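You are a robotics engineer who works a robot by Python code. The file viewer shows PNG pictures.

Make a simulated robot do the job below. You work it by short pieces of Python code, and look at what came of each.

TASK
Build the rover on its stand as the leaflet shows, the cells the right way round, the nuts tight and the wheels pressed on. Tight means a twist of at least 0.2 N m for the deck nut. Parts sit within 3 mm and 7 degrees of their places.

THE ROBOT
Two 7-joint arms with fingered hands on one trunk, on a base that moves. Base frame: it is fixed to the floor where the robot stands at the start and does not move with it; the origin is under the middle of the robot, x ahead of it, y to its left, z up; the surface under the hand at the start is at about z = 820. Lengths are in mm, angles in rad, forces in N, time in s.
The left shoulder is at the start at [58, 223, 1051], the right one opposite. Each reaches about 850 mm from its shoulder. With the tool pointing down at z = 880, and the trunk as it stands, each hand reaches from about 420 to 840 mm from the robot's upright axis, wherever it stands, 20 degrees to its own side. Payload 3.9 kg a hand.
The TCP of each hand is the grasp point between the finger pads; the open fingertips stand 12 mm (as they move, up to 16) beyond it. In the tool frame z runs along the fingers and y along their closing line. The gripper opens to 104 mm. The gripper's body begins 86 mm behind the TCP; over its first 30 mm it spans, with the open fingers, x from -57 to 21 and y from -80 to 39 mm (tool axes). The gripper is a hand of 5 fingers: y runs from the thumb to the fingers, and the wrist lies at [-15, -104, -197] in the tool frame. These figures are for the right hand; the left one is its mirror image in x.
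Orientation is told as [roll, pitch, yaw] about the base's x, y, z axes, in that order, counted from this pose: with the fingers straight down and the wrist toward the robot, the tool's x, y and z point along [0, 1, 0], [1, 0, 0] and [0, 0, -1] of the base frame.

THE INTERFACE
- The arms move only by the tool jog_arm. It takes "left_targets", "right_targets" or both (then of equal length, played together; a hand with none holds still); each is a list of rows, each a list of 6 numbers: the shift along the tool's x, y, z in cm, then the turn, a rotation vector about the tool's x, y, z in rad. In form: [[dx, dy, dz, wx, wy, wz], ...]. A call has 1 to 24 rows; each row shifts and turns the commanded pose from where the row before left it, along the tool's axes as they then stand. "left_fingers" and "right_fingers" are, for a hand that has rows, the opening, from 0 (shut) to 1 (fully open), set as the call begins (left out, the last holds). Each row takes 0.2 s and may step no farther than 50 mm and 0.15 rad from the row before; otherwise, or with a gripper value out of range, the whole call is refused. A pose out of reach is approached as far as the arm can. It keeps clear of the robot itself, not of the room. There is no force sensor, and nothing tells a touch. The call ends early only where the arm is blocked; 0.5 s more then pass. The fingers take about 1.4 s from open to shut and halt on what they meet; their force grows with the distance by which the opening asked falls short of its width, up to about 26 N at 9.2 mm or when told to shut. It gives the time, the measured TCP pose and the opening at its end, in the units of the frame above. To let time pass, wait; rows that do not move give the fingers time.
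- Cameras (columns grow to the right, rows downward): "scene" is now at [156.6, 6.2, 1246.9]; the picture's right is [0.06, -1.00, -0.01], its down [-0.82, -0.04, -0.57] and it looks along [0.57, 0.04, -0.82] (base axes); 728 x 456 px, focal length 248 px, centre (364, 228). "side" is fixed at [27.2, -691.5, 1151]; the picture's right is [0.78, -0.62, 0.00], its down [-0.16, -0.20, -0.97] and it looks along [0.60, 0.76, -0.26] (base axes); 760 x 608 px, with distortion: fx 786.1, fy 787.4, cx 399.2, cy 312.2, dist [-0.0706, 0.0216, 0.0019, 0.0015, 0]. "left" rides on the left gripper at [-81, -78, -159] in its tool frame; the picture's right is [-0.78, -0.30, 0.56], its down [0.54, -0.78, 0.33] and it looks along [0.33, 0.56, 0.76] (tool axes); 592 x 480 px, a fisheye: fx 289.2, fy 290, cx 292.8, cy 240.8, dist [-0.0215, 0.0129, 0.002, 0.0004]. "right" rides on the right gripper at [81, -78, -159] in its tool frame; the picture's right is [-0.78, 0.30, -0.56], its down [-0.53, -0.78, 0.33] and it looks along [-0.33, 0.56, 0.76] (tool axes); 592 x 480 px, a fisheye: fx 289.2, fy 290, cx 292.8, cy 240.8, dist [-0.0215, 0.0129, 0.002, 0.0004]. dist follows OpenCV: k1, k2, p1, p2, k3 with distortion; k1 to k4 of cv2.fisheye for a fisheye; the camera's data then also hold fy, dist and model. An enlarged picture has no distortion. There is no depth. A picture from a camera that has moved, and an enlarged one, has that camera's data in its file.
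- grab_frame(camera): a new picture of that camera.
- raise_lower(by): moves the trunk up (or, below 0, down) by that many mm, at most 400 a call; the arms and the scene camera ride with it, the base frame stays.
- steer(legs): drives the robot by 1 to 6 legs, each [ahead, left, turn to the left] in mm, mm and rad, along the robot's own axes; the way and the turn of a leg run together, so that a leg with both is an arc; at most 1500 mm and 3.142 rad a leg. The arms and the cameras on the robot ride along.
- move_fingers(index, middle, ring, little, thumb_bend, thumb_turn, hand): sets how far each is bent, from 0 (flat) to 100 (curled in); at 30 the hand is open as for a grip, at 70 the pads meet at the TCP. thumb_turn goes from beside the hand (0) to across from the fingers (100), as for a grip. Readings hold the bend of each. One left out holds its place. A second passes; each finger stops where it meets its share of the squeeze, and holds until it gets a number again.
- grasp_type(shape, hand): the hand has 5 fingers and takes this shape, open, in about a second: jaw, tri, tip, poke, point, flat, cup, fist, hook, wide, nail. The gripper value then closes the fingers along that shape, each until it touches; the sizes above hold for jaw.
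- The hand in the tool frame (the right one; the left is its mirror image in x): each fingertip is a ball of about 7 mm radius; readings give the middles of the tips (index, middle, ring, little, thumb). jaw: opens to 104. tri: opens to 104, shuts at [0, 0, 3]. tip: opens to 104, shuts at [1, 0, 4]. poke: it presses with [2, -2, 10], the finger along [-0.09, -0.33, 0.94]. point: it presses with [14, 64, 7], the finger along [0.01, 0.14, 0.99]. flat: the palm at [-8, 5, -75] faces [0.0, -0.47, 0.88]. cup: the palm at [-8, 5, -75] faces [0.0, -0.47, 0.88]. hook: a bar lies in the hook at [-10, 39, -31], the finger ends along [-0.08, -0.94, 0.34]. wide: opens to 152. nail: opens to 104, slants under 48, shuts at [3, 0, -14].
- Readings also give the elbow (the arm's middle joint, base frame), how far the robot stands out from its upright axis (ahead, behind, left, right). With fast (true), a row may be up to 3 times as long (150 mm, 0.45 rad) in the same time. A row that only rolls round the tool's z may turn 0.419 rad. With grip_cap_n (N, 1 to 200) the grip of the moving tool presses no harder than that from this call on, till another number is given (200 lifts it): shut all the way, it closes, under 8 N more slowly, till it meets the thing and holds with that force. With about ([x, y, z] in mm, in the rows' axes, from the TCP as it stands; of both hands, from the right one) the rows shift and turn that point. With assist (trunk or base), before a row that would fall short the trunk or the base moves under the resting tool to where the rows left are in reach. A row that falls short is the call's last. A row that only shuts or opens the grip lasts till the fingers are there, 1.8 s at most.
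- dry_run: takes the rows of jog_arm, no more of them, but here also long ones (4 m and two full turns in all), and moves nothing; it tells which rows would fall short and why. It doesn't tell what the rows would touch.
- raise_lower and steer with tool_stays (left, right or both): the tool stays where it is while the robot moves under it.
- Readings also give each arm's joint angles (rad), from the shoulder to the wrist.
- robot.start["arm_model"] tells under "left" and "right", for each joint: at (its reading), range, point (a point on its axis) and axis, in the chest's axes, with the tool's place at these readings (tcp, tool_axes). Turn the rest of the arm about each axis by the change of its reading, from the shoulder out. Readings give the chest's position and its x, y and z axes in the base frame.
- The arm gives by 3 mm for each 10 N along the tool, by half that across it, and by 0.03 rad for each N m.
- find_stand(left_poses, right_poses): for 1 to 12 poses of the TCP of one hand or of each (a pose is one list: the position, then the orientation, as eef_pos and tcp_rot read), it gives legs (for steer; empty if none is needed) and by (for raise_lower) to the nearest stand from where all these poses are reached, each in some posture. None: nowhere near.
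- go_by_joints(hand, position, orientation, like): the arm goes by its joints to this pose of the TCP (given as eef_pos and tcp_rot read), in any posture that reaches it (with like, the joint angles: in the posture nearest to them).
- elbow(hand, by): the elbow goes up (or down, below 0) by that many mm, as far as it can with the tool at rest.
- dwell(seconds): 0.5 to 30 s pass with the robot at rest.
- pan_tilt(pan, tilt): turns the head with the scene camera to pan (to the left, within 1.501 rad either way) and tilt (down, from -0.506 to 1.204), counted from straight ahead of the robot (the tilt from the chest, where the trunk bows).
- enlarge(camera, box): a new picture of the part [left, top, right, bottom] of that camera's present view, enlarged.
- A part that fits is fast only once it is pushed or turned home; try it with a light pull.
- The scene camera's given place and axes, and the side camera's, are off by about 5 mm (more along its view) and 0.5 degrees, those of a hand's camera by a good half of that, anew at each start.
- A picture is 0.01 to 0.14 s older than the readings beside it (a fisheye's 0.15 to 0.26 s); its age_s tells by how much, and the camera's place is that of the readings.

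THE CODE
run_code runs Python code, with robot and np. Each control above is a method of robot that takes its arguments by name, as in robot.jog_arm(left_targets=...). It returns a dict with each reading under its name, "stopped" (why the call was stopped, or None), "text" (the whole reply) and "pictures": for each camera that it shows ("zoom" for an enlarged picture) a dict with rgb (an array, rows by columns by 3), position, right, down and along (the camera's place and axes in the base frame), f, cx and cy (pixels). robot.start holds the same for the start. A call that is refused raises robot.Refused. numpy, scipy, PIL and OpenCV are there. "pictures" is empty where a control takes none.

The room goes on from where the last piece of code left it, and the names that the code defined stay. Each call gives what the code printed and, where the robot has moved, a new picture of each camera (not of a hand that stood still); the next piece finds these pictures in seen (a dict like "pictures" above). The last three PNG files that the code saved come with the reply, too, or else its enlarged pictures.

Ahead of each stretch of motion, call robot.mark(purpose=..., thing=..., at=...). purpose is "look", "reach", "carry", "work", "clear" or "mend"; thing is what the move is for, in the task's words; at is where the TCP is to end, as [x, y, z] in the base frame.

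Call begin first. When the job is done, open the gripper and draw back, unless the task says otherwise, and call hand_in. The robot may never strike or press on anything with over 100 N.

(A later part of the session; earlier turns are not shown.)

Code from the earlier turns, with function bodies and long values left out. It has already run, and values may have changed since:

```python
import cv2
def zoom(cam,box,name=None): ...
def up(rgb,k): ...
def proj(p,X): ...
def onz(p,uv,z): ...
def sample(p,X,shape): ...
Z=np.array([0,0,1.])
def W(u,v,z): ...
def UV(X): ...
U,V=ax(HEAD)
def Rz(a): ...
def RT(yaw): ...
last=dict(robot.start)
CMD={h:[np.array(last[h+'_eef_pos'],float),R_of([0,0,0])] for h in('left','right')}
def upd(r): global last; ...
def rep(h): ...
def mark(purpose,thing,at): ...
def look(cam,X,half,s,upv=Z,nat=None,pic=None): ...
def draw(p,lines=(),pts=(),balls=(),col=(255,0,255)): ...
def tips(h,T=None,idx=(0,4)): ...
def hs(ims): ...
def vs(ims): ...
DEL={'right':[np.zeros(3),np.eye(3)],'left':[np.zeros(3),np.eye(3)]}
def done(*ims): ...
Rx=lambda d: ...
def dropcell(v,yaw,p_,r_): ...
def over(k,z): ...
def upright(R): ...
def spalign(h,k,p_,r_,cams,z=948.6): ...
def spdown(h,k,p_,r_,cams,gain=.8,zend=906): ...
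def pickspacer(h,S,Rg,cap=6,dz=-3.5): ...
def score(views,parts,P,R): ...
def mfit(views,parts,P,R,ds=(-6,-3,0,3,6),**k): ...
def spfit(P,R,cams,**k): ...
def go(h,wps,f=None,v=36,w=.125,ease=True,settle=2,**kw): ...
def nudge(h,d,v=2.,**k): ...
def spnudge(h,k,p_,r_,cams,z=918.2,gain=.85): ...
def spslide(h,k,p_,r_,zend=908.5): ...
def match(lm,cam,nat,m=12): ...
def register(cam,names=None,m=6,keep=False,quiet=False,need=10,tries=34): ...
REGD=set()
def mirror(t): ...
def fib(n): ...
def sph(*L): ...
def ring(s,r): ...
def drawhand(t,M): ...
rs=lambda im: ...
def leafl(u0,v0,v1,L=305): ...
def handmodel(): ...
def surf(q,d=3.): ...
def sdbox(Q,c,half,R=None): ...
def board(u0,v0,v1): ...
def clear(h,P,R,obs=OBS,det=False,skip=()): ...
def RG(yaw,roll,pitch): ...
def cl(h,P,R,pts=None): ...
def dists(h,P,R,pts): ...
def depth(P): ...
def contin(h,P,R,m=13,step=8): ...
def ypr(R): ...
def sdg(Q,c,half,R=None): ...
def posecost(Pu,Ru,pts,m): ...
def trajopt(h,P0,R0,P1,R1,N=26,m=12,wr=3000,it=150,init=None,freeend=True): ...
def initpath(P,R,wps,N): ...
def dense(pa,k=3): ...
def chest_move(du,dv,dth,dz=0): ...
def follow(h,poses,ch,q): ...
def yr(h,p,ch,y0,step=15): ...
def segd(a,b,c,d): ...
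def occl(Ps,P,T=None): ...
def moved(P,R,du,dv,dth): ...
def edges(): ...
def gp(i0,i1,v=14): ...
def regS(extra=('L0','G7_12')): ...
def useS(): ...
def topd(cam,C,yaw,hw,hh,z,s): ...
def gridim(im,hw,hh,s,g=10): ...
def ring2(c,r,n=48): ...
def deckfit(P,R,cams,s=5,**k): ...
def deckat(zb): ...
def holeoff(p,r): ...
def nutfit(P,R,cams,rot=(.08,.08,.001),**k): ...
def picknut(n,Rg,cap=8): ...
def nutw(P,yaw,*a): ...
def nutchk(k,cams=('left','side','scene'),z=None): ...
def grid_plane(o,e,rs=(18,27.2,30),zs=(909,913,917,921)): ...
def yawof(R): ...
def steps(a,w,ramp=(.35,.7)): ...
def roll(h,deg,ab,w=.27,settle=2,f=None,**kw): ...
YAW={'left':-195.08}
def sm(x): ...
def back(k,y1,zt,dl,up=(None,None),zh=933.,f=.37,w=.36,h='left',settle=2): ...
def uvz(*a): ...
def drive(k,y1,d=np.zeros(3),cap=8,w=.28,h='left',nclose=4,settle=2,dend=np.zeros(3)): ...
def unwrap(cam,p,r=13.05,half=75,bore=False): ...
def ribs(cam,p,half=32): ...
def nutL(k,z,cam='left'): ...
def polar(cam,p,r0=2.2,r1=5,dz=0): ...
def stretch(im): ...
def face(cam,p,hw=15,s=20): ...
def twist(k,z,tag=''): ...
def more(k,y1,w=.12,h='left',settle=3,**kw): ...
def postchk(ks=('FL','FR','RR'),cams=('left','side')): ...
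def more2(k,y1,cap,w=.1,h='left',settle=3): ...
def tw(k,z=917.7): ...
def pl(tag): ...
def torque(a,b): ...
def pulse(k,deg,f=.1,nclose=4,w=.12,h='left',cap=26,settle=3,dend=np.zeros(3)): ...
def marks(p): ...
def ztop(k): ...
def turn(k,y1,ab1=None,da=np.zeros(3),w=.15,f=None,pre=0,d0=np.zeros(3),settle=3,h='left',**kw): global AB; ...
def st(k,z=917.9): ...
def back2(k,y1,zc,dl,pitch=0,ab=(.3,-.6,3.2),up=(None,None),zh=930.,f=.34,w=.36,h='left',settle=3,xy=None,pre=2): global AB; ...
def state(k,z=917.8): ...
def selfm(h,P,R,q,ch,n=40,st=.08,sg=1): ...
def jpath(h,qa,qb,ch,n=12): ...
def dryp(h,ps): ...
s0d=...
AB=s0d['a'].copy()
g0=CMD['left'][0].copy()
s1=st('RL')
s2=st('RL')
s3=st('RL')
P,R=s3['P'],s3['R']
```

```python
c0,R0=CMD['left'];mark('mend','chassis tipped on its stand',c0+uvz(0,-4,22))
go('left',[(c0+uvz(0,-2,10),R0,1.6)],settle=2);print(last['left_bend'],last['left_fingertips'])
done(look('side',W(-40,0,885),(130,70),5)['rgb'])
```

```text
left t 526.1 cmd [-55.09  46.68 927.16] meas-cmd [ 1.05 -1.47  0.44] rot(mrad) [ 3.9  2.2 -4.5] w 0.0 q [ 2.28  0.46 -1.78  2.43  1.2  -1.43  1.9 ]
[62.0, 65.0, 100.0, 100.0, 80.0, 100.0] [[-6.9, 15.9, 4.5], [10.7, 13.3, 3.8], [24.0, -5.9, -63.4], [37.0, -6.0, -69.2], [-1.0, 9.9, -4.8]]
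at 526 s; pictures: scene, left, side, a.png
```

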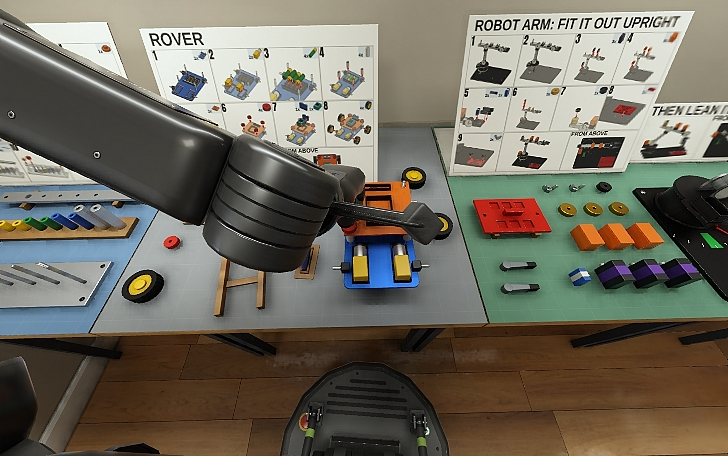

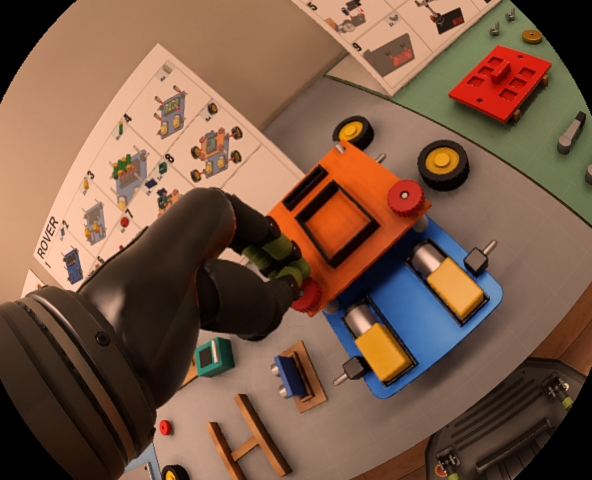

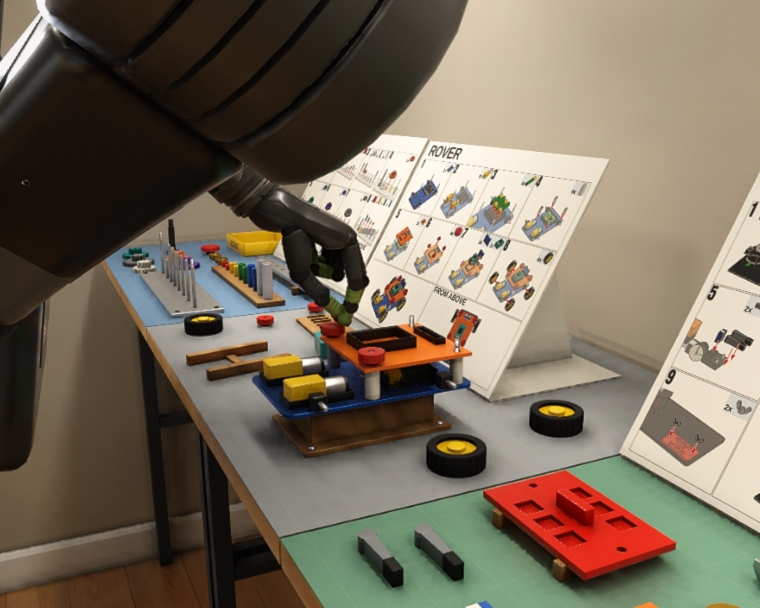

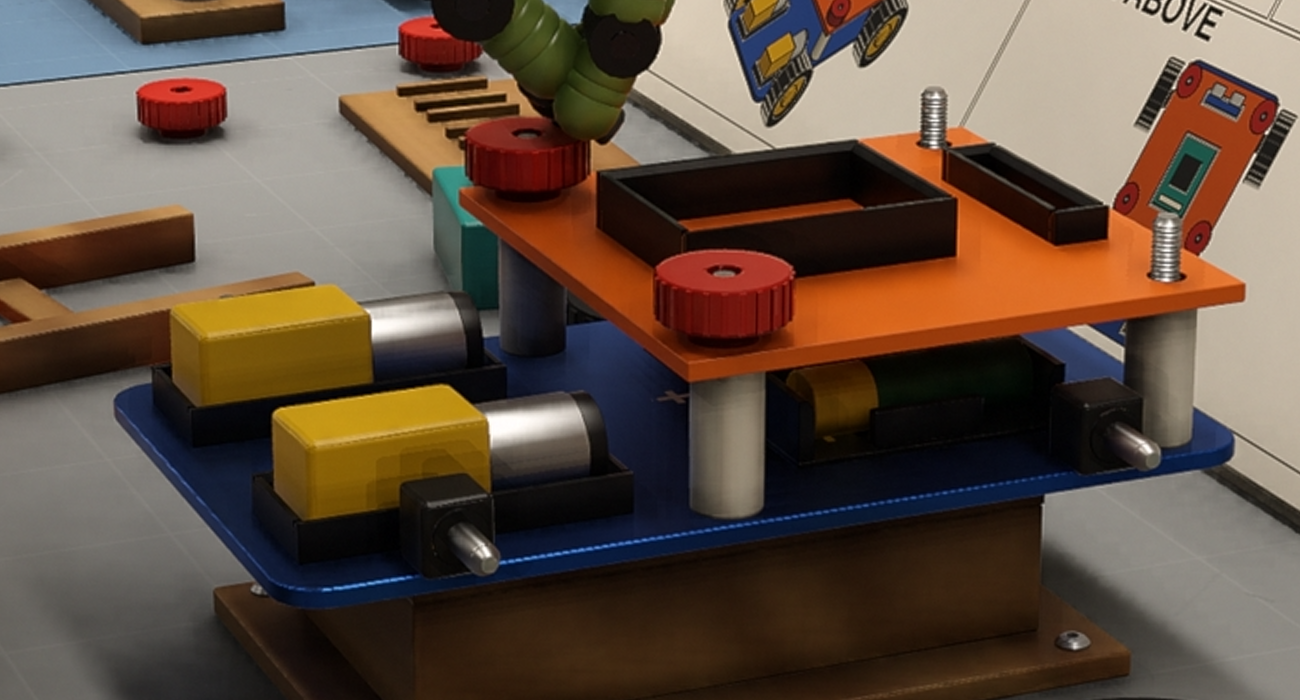

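```python
Rg_=DEL['left'][1].T@RT(18)@Rx(-6);g=over('RL',913.2)-uvz(1.5,-.5,-.4)-Rg_@np.array([2.,-3.,3.2])
c0,R0=CMD['left']
go('left',[(c0+9*Z,R0,4)],settle=0)
r=upd(robot.move_fingers(index=57,middle=57,thumb_bend=52,hand='left'));print(last['left_bend'],last['left_fingertips'])
go('left',[(g+19*Z,Rg_)],settle=3);YAW['left']=18
s4=st('RL');print(UV(s4['P']));pc=postchk(('FL','FR'));done(vs([s0d['im'],s2['im'],s4['im']]),pc,look('side',W(-40,0,885),(130,70),4)['rgb'])
```

```text
left t 527.5 cmd [-55.09  46.68 936.16] meas-cmd [-0.42  0.16 -1.66] rot(mrad) [ 3.7  6.3 -1.6] w 0.0 q [ 2.29  0.47 -1.77  2.42  1.23 -1.43  1.88]
[56.0, 56.0, 100.0, 100.0, 53.0, 100.0] [[-6.1, 24.7, 4.3], [10.9, 25.1, 4.2], [24.0, -5.9, -63.4], [37.0, -6.0, -69.2], [4.7, -30.4, 2.4]]
left t 530.4 cmd [-45.69  49.54 936.12] meas-cmd [ 0.14 -0.04 -2.92] rot(mrad) [ 0.5  0.2 -2. ] w 41.8 q [ 2.32  0.25 -1.78  2.28  1.43 -1.71  2.35]
yaw 18 twist -0.4 d [ 0.34 -0.18 -1.08] axis in tool [ 0.59 -3.55 21.49] rib 12.6 tips [-6.1 24.7  4.3] [10.9 25.1  4.2] [  5.5 -31.2   2. ] z [933.4, 933.5, 929.7]
   nut [-46.66  49.42] marks 74.1 q 0.49
[-45.35  49.36 935.05]
FL [ 0.66 -0.44 -0.01]; FR [ 0.87 -0.5   0.01];
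at 530 s; pictures: scene, left, side, a.png, b.png, c.png
```

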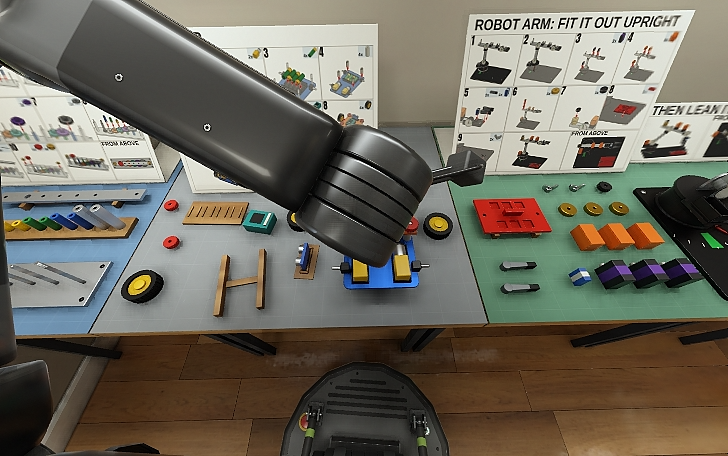

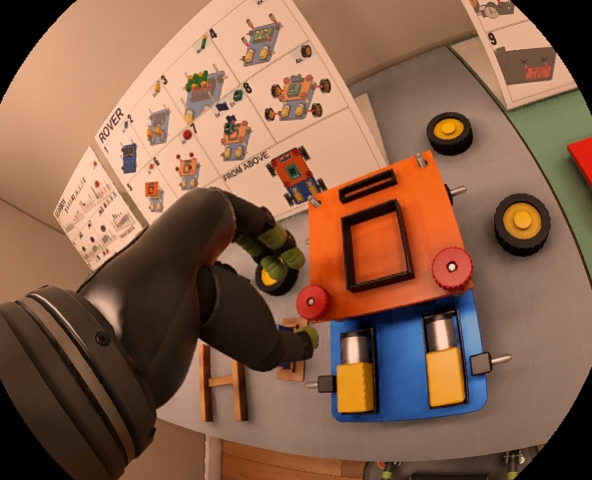

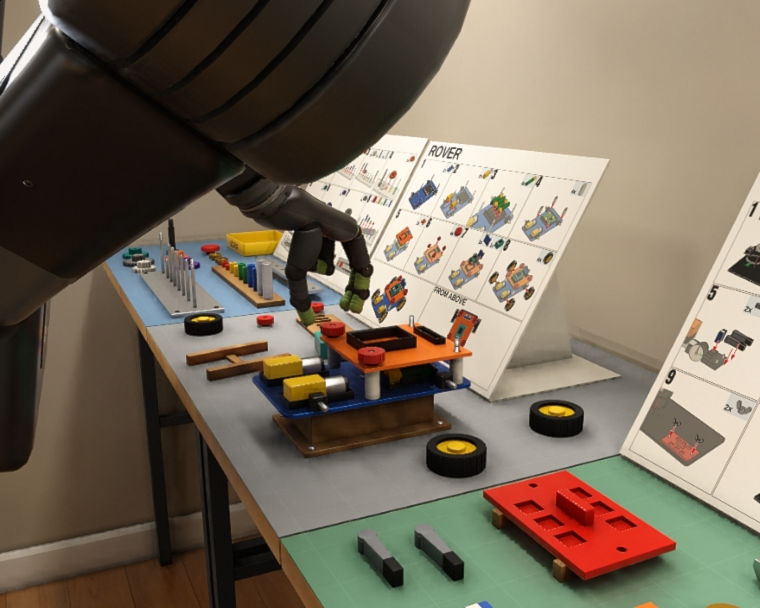

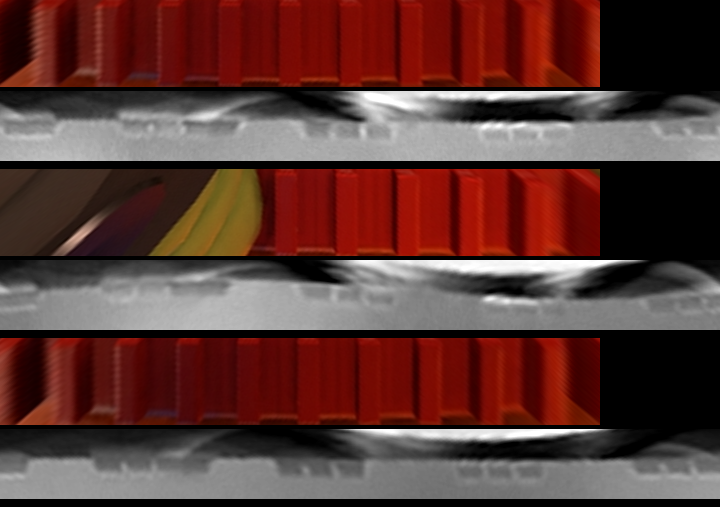

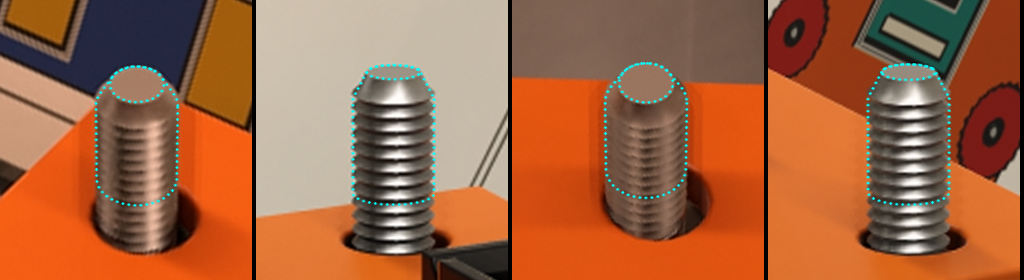

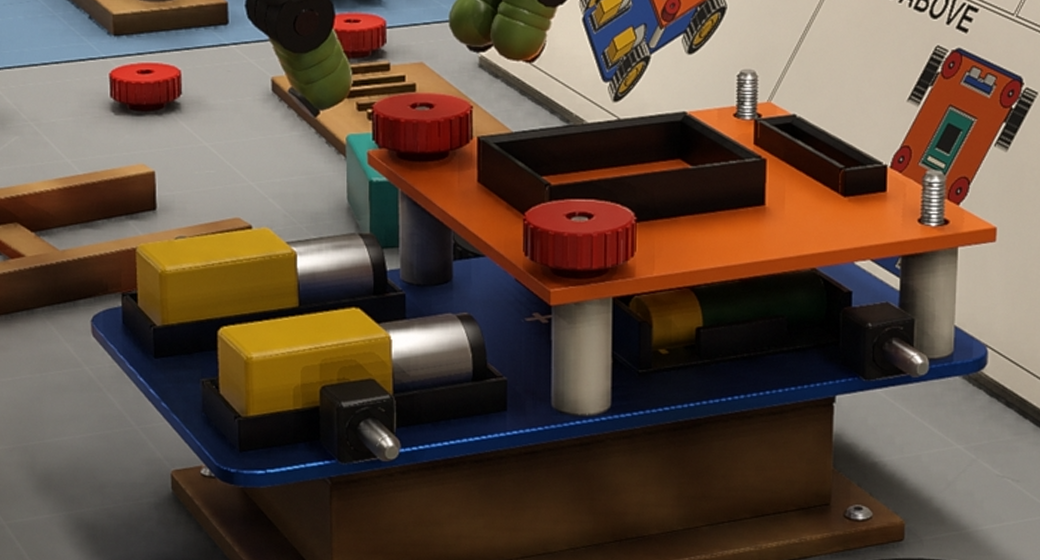

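```python
def circfit(cam,c,r,pic,span=.45,angs=None,sign=0,ch=None):
    an=np.radians(np.arange(0,360,2.) if angs is None else angs);c=np.array(c,float)
    for it in range(3):
        rr=r+np.arange(-span,span+.001,.02);D=np.cos(an)[:,None]*U+np.sin(an)[:,None]*V
        X=c+rr[None,:,None]*D[:,None,:];I=sample(pic,X.reshape(-1,3),X.shape[:2]).astype(np.float32)
        I=cv2.GaussianBlur(I,(0,0),sigmaX=2.5,sigmaY=1.0);G=np.gradient(I,axis=1)
        g=np.linalg.norm(G,axis=2) if ch is None else sign*G[...,ch];g[:,:4]=0;g[:,-4:]=0;j=g.argmax(1);pk=g.max(1)
        w=np.clip(g-.6*pk[:,None],0,None)*(np.abs(np.arange(len(rr))[None]-j[:,None])<9);e=(w*rr).sum(1)/(w.sum(1)+1e-9)
        A=np.c_[np.ones(len(an)),np.cos(an),np.sin(an)];ok=pk>.3*np.median(pk);wt=ok*1.
        for _ in range(8):
            x=np.linalg.lstsq(A*wt[:,None],e*wt,rcond=None)[0];res=e-A@x;wt=ok/np.sqrt(1+(res/.025)**2)
        c=c+x[1]*U+x[2]*V;r=x[0]
    return c,r,np.median(np.abs(res[ok]))
ims=[]
for k in('RL','RR'):
    p=nutL(k,917.9);v=look('left',p,(15,15),24);pic=v['src'];o=pic['position'];a=(p-o)/np.linalg.norm(p-o)
    c1,r1,e1=circfit('left',p,3.3,pic,.4);c0_,r0_,e0=circfit('left',p,12.0,pic,.4)
    pt=onz(pic,proj(pic,p-.8*Z)[0],917.9) if False else o+(p-.8*Z-o)*(917.9-o[2])/(917.1-o[2])
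    c2,r2,e2=circfit('left',pt,2.,pic,.35,sign=-1,ch=2)
    h=a.copy();h[2]=0;t=np.linalg.norm(h)/-a[2];h/=np.linalg.norm(h)
    print(k,'bore r %.2f e %.3f; outer r %.2f e %.3f; tip r %.2f e %.3f'%(r1,e1,r0_,e0,r2,e2),'tan %.2f'%t,'depth by bore %.3f by outer %.3f'%((c1-c2)@h/t,(c0_-c2)@h/t),'cross %.3f %.3f'%((c1-c2)@np.cross(Z,h),(c0_-c2)@np.cross(Z,h)))
    ims.append(draw(v,[ring2(c1,r1),ring2(c2,r2),ring2(c0_,r0_)]))
done(hs(ims))
```

```text
RL bore r 3.37 e 0.017; outer r 11.93 e 0.024; tip r 1.98 e 0.009 tan 0.74 depth by bore 0.805 by outer 0.703 cross -0.013 0.007
RR bore r 3.38 e 0.007; outer r 11.92 e 0.023; tip r 1.99 e 0.008 tan 0.39 depth by bore 0.782 by outer 0.626 cross -0.010 -0.015
at 530 s; pictures: a.png
```

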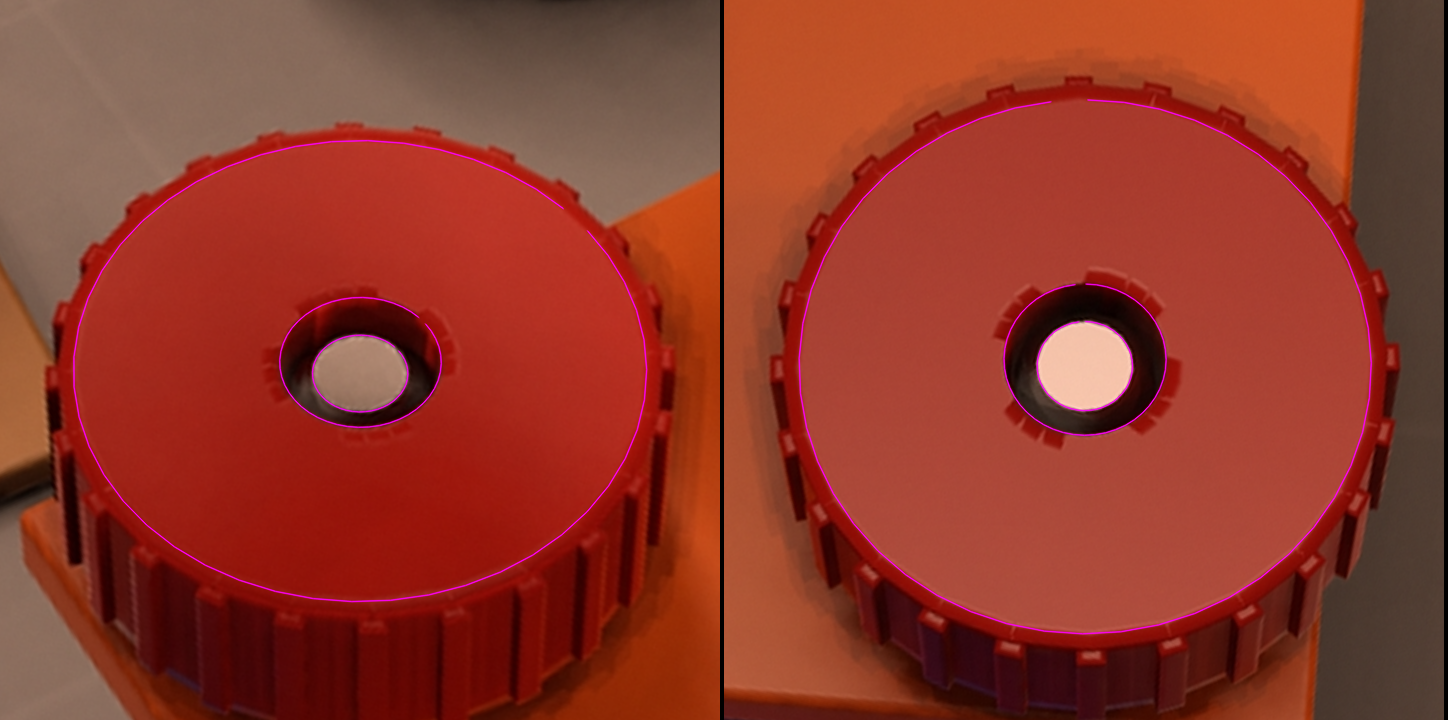

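```python
c0,R0=CMD['left'];g=c0-(935.05-917.3)*Z+1.8*R0[:,1]-1.8*R0[:,0]
mark('work','deck nut, rear left',g)
go('left',[(g+5*Z,R0,10),(g,R0,3)],settle=3)
s0=st('RL');print(UV(s0['P']));done(s0['im'],s0['v'],look('side',over('RL',912),(40,30),8)['rgb'])
```

```text
left t 532.1 cmd [-43.43  48.38 918.58] meas-cmd [ 0.61 -0.65 -1.38] rot(mrad) [-0.1  2.1 -2. ] w 41.8 q [ 2.28  0.24 -1.81  2.28  1.39 -1.7   2.38]
yaw 18 twist -2.2 d [1.49 0.05 0.2 ] axis in tool [ 2.41 -4.79  4.98] rib 12.8 tips [-6.1 24.7  4.3] [10.9 25.1  4.2] [  5.5 -31.2   2. ] z [917.2, 917.2, 913.4]
   nut [-46.7  49.4] marks 64.2 q 0.14
[-41.94  48.43 918.78]
at 532 s; pictures: scene, left, side, a.png, b.png, c.png
```

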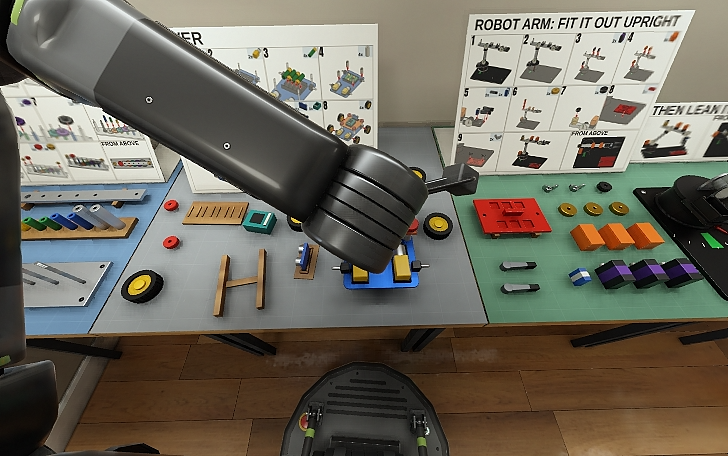

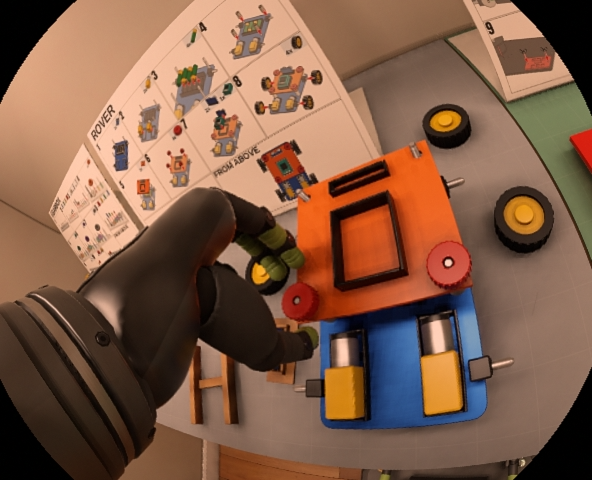

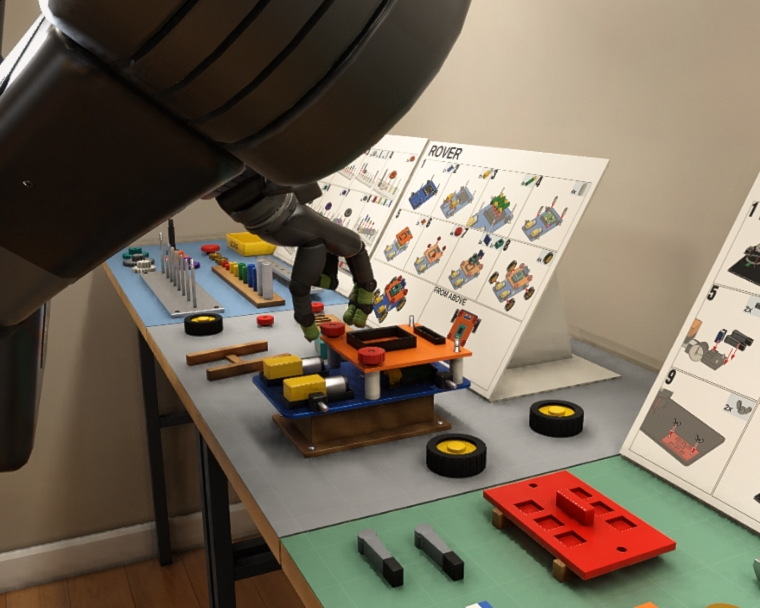

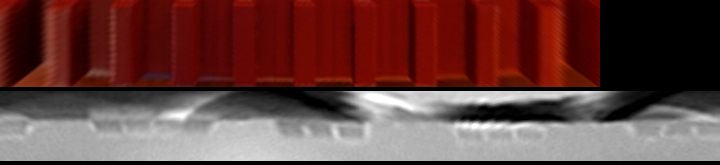

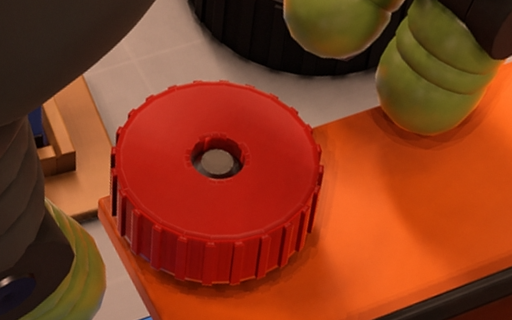

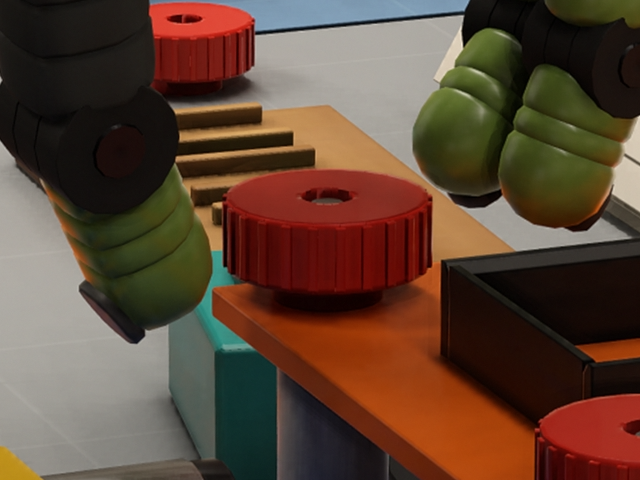

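```python
AB=s0['a'].copy();g0=CMD['left'][0].copy()
turn('RL',18,ab1=AB+[0,.6,0],pre=2,d0=-1.5*Z,settle=0)
r=upd(robot.move_fingers(index=69,middle=69,thumb_bend=69,thumb_turn=100,hand='left'));rep('left');print(last['left_bend'])
s1=st('RL');torque(s1,dict(s0,P=s0['P']+(CMD['left'][0]-g0)));done(vs([s0['im'],s1['im']]),s1['v'],look('side',over('RL',912),(40,30),8)['rgb'])
```

```text
left t 532.9 cmd [-44.    48.2  917.01] meas-cmd [-0.6  -0.75 -1.01] rot(mrad) [ 1.5  0.5 -0.9] w 41.8 q [ 2.28  0.23 -1.81  2.28  1.39 -1.7   2.39]
left t 534.1 cmd [-44.    48.2  917.01] meas-cmd [-1.32 -1.21 -1.01] rot(mrad) [ 2.7  3.1 -2.7] w 11.0 q [ 2.28  0.23 -1.81  2.28  1.39 -1.7   2.38]
[67.0, 66.0, 100.0, 100.0, 68.0, 100.0]
yaw 18 twist -4.0 d [-0.59 -0.87  1.13] axis in tool [ 4.96 -3.02  4.52] rib 7.2 tips [-7.1 10.4  3.9] [10.8 10.8  4.4] [ -1. -15.   4.] z [915.4, 914.9, 912.5]
   nut [-48.49  51.27] marks 35.0 q 0.18
springback -1.8 mrad, side force [-13.9  -6.1] torque -0.140
at 536 s; pictures: scene, left, side, a.png, b.png, c.png
```

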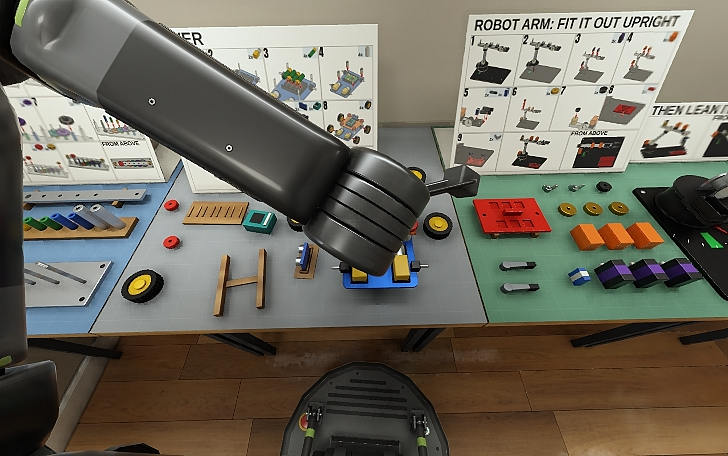

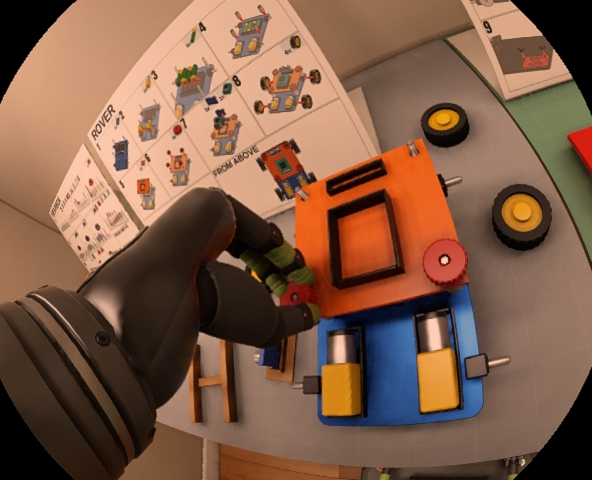

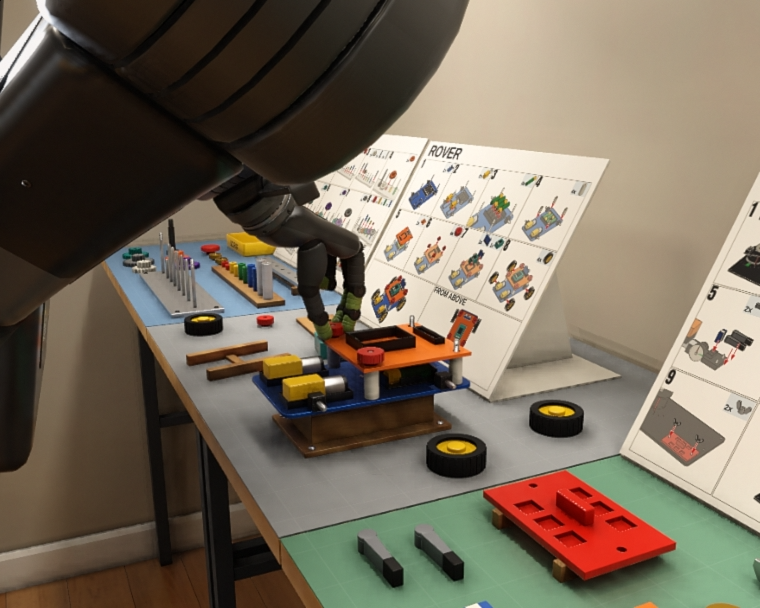

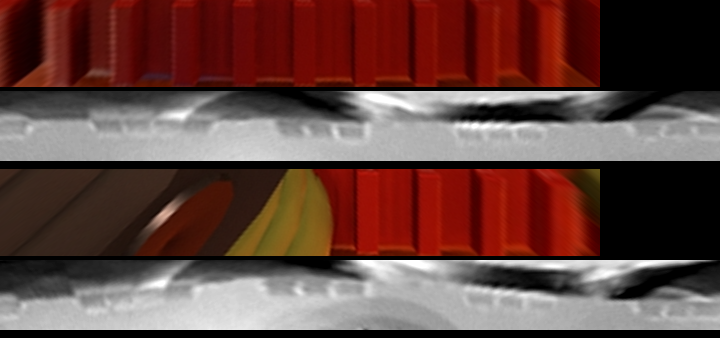

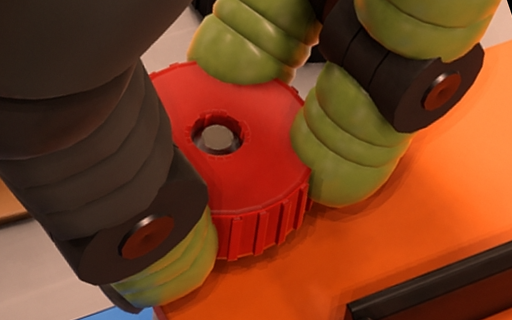

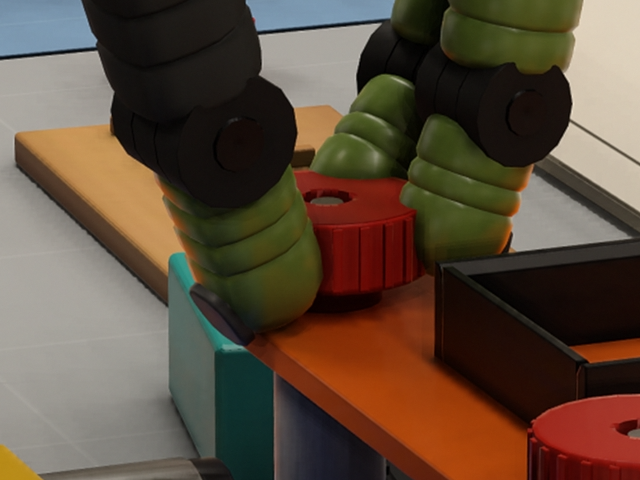

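```python
def nutL(k,z,cam='left'):
    v=look(cam,over(k,z-1),(9,9),16);im=v['rgb'].astype(float);m=((im[...,2]>.5*im[...,0])&(im[...,1]<.98*im[...,0]+8)&(im[...,2]>55)).astype(np.uint8)
    m=cv2.morphologyEx(m,cv2.MORPH_OPEN,cv2.getStructuringElement(cv2.MORPH_ELLIPSE,(25,25)));n,lb,stt,cen=cv2.connectedComponentsWithStats(m)
    if n<2: print('no tip');return over(k,z)
    j=1+np.argmin(np.linalg.norm(cen[1:]-[144,144],axis=1));c=np.ravel(onz(v,cen[j],917.1))
    c2,r2,e2=circfit(cam,c,2.,v['src'],.35,sign=-1,ch=2)
    if abs(r2-2)>.12 or e2>.04: print('tip fit doubtful',r2,e2)
    return np.array([c2[0],c2[1],z])
s1=st('RL');torque(s1,dict(s0,P=s0['P']+(CMD['left'][0]-g0)));done(vs([s0['im'],s1['im']]))
```

```text
yaw 18 twist -3.6 d [-0.31 -1.    1.21] axis in tool [ 5.87 -2.97  4.59] rib 5.7 tips [-7.1 10.4  3.9] [10.8 10.8  4.4] [ -1. -15.   4.] z [915.5, 915.0, 912.6]
   nut [-48.43  52.02] marks 46.6 q 0.05
springback -1.5 mrad, side force [-12.  -7.] torque -0.135
at 539 s; pictures: a.png
```

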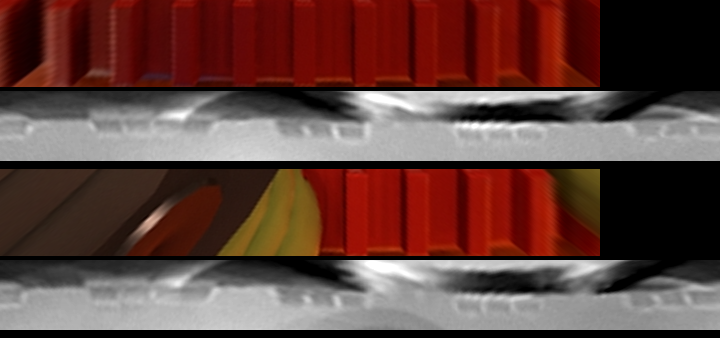

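```python
REGD.clear()
s1=st('RL');v=look('side',over('RL',912),(40,30),8);pc=postchk(('FL','FR'))
done(s1['v'],draw(v,[ring2(s1['p'],3.37),(ring2(s0['p'],3.37),(0,255,0))]),draw(look('left',over('RL',912),(30,22),10),[ring2(s1['p'],3.37),(ring2(s0['p'],3.37),(0,255,0))]))
```

```text
yaw 18 twist -3.6 d [-0.29 -0.95  1.48] axis in tool [ 5.87 -2.98  4.86] rib 6.9 tips [-7.1 10.4  3.9] [10.8 10.8  4.4] [ -1. -15.   4.] z [915.8, 915.2, 912.9]
   nut [-48.39  52.06] marks 75.4 q 0.14
FL [ 1.97  1.7  -0.75]; FR [ 1.33  1.21 -0.29];
at 544 s; pictures: a.png, b.png, c.png
```

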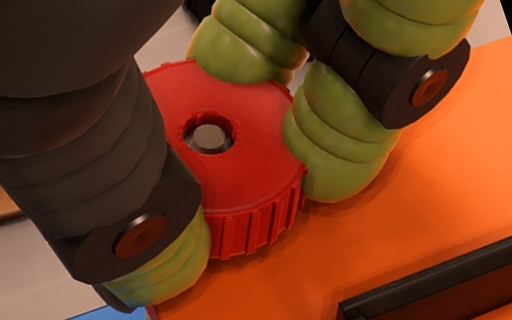

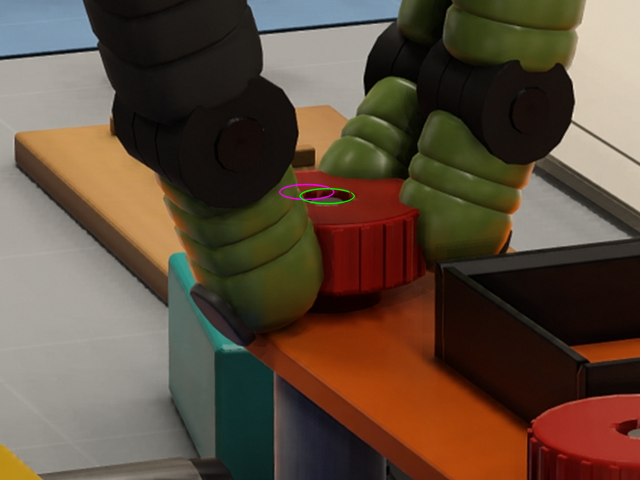

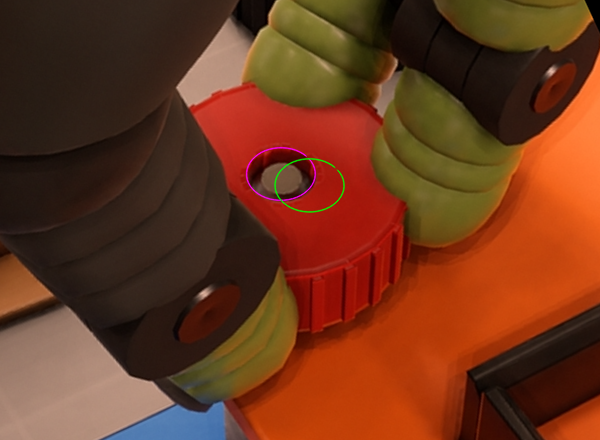

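```python
turn('RL',3,ab1=AB+[-.7,8.,0],pre=3,d0=-.2*Z,w=.1)
print(last['left_bend'])
t0=last['t'];s2=st('RL');torque(s2,dict(s0,R=Rz(np.radians(-15))@s0['R'],P=s0['P']+(CMD['left'][0]-g0)));done(vs([s0['im'],s2['im']]),s2['v'],look('side',over('RL',912),(40,30),8)['rgb'])
```

```text
left t 549.4 cmd [-52.41  47.43 915.94] meas-cmd [ 0.22 -0.8   0.16] rot(mrad) [ 0.8 -3.9  0.8] w 9.9 q [ 2.29  0.33 -1.81  2.39  1.26 -1.58  2.2 ]
[64.0, 64.0, 100.0, 100.0, 69.0, 100.0]
yaw 3 twist -0.1 d [ 1.84 -0.64  0.79] axis in tool [2.93 2.39 3.7 ] rib 0.1 tips [-7.  11.7  5.2] [12.3 12.5  4.4] [  1.1 -12.3   4.2] z [912.9, 913.7, 911.2]
   nut [-47.94  49.83] marks 14.4 q 0.12
springback 2.1 mrad, side force [ 2.3 -4.6] torque 0.088
at 549 s; pictures: scene, left, side, a.png, b.png, c.png
```

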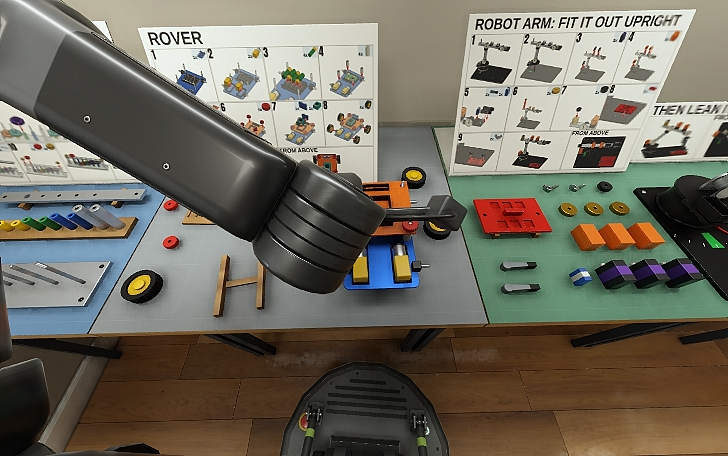

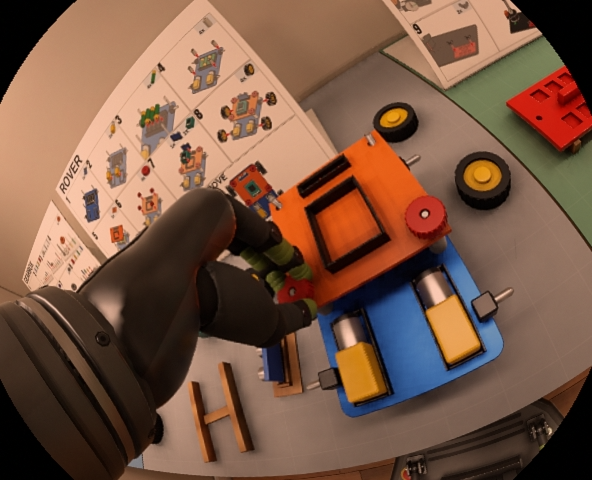

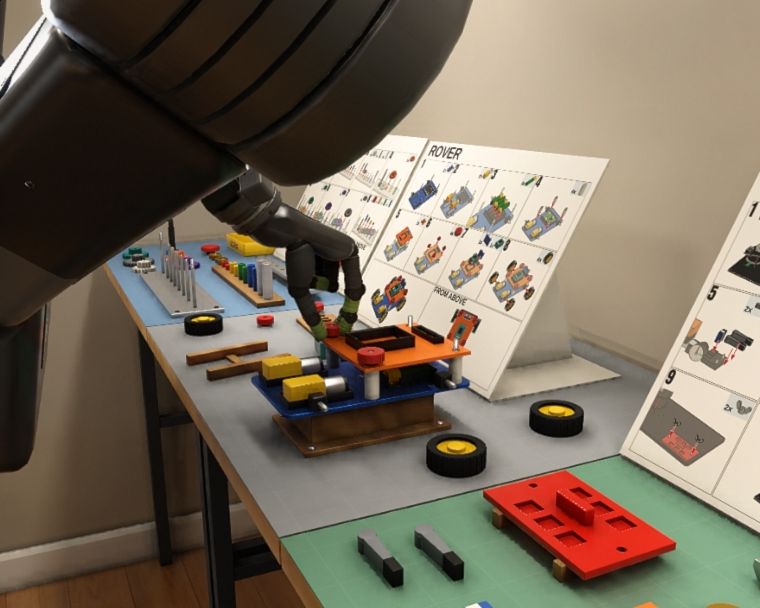

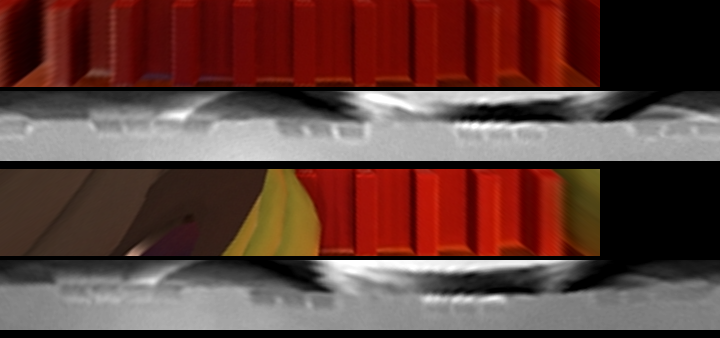

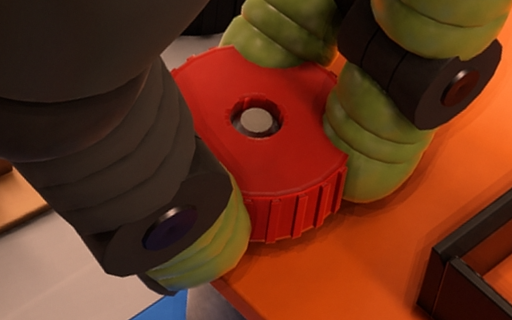

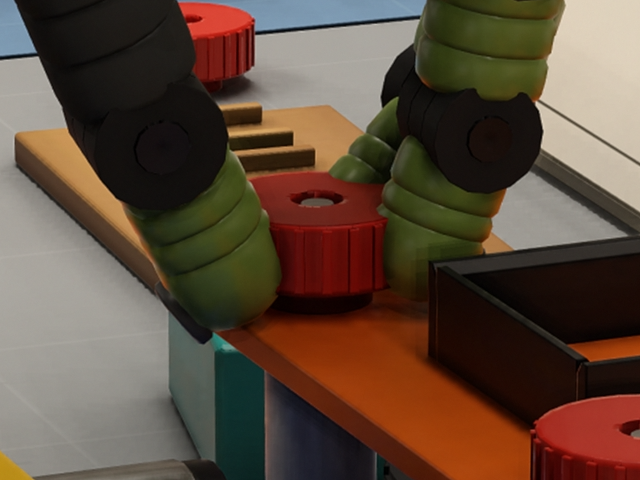

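```python
turn('RL',-14,w=.12,da=.3*Z)
print(last['left_bend'])
s3=st('RL');torque(s3,dict(s0,R=Rz(np.radians(-32))@s0['R'],P=s0['P']+(CMD['left'][0]-g0)));done(vs([s2['im'],s3['im']]),s3['v'],look('side',over('RL',912),(40,30),8)['rgb'])
```

```text
left t 551.0 cmd [-52.78  48.75 916.24] meas-cmd [ 1.03 -1.82 -0.54] rot(mrad) [ 5.1 -2.2  2.1] w 10.4 q [ 2.27  0.48 -1.83  2.46  1.12 -1.41  1.92]
[65.0, 65.0, 100.0, 100.0, 68.0, 100.0]
yaw -14 twist 1.8 d [ 2.15 -0.85  0.35] axis in tool [ 2.59 -0.71  3.22] rib 12.6 tips [-7.  11.7  5.2] [11.3 12.2  4.9] [ -0.5 -12.9   3.9] z [912.7, 913.0, 911.3]
   nut [-50.36  50.49] marks 70.7 q 0.17
springback 4.0 mrad, side force [ 4.4 -6. ] torque 0.145
at 552 s; pictures: scene, left, side, a.png, b.png, c.png
```

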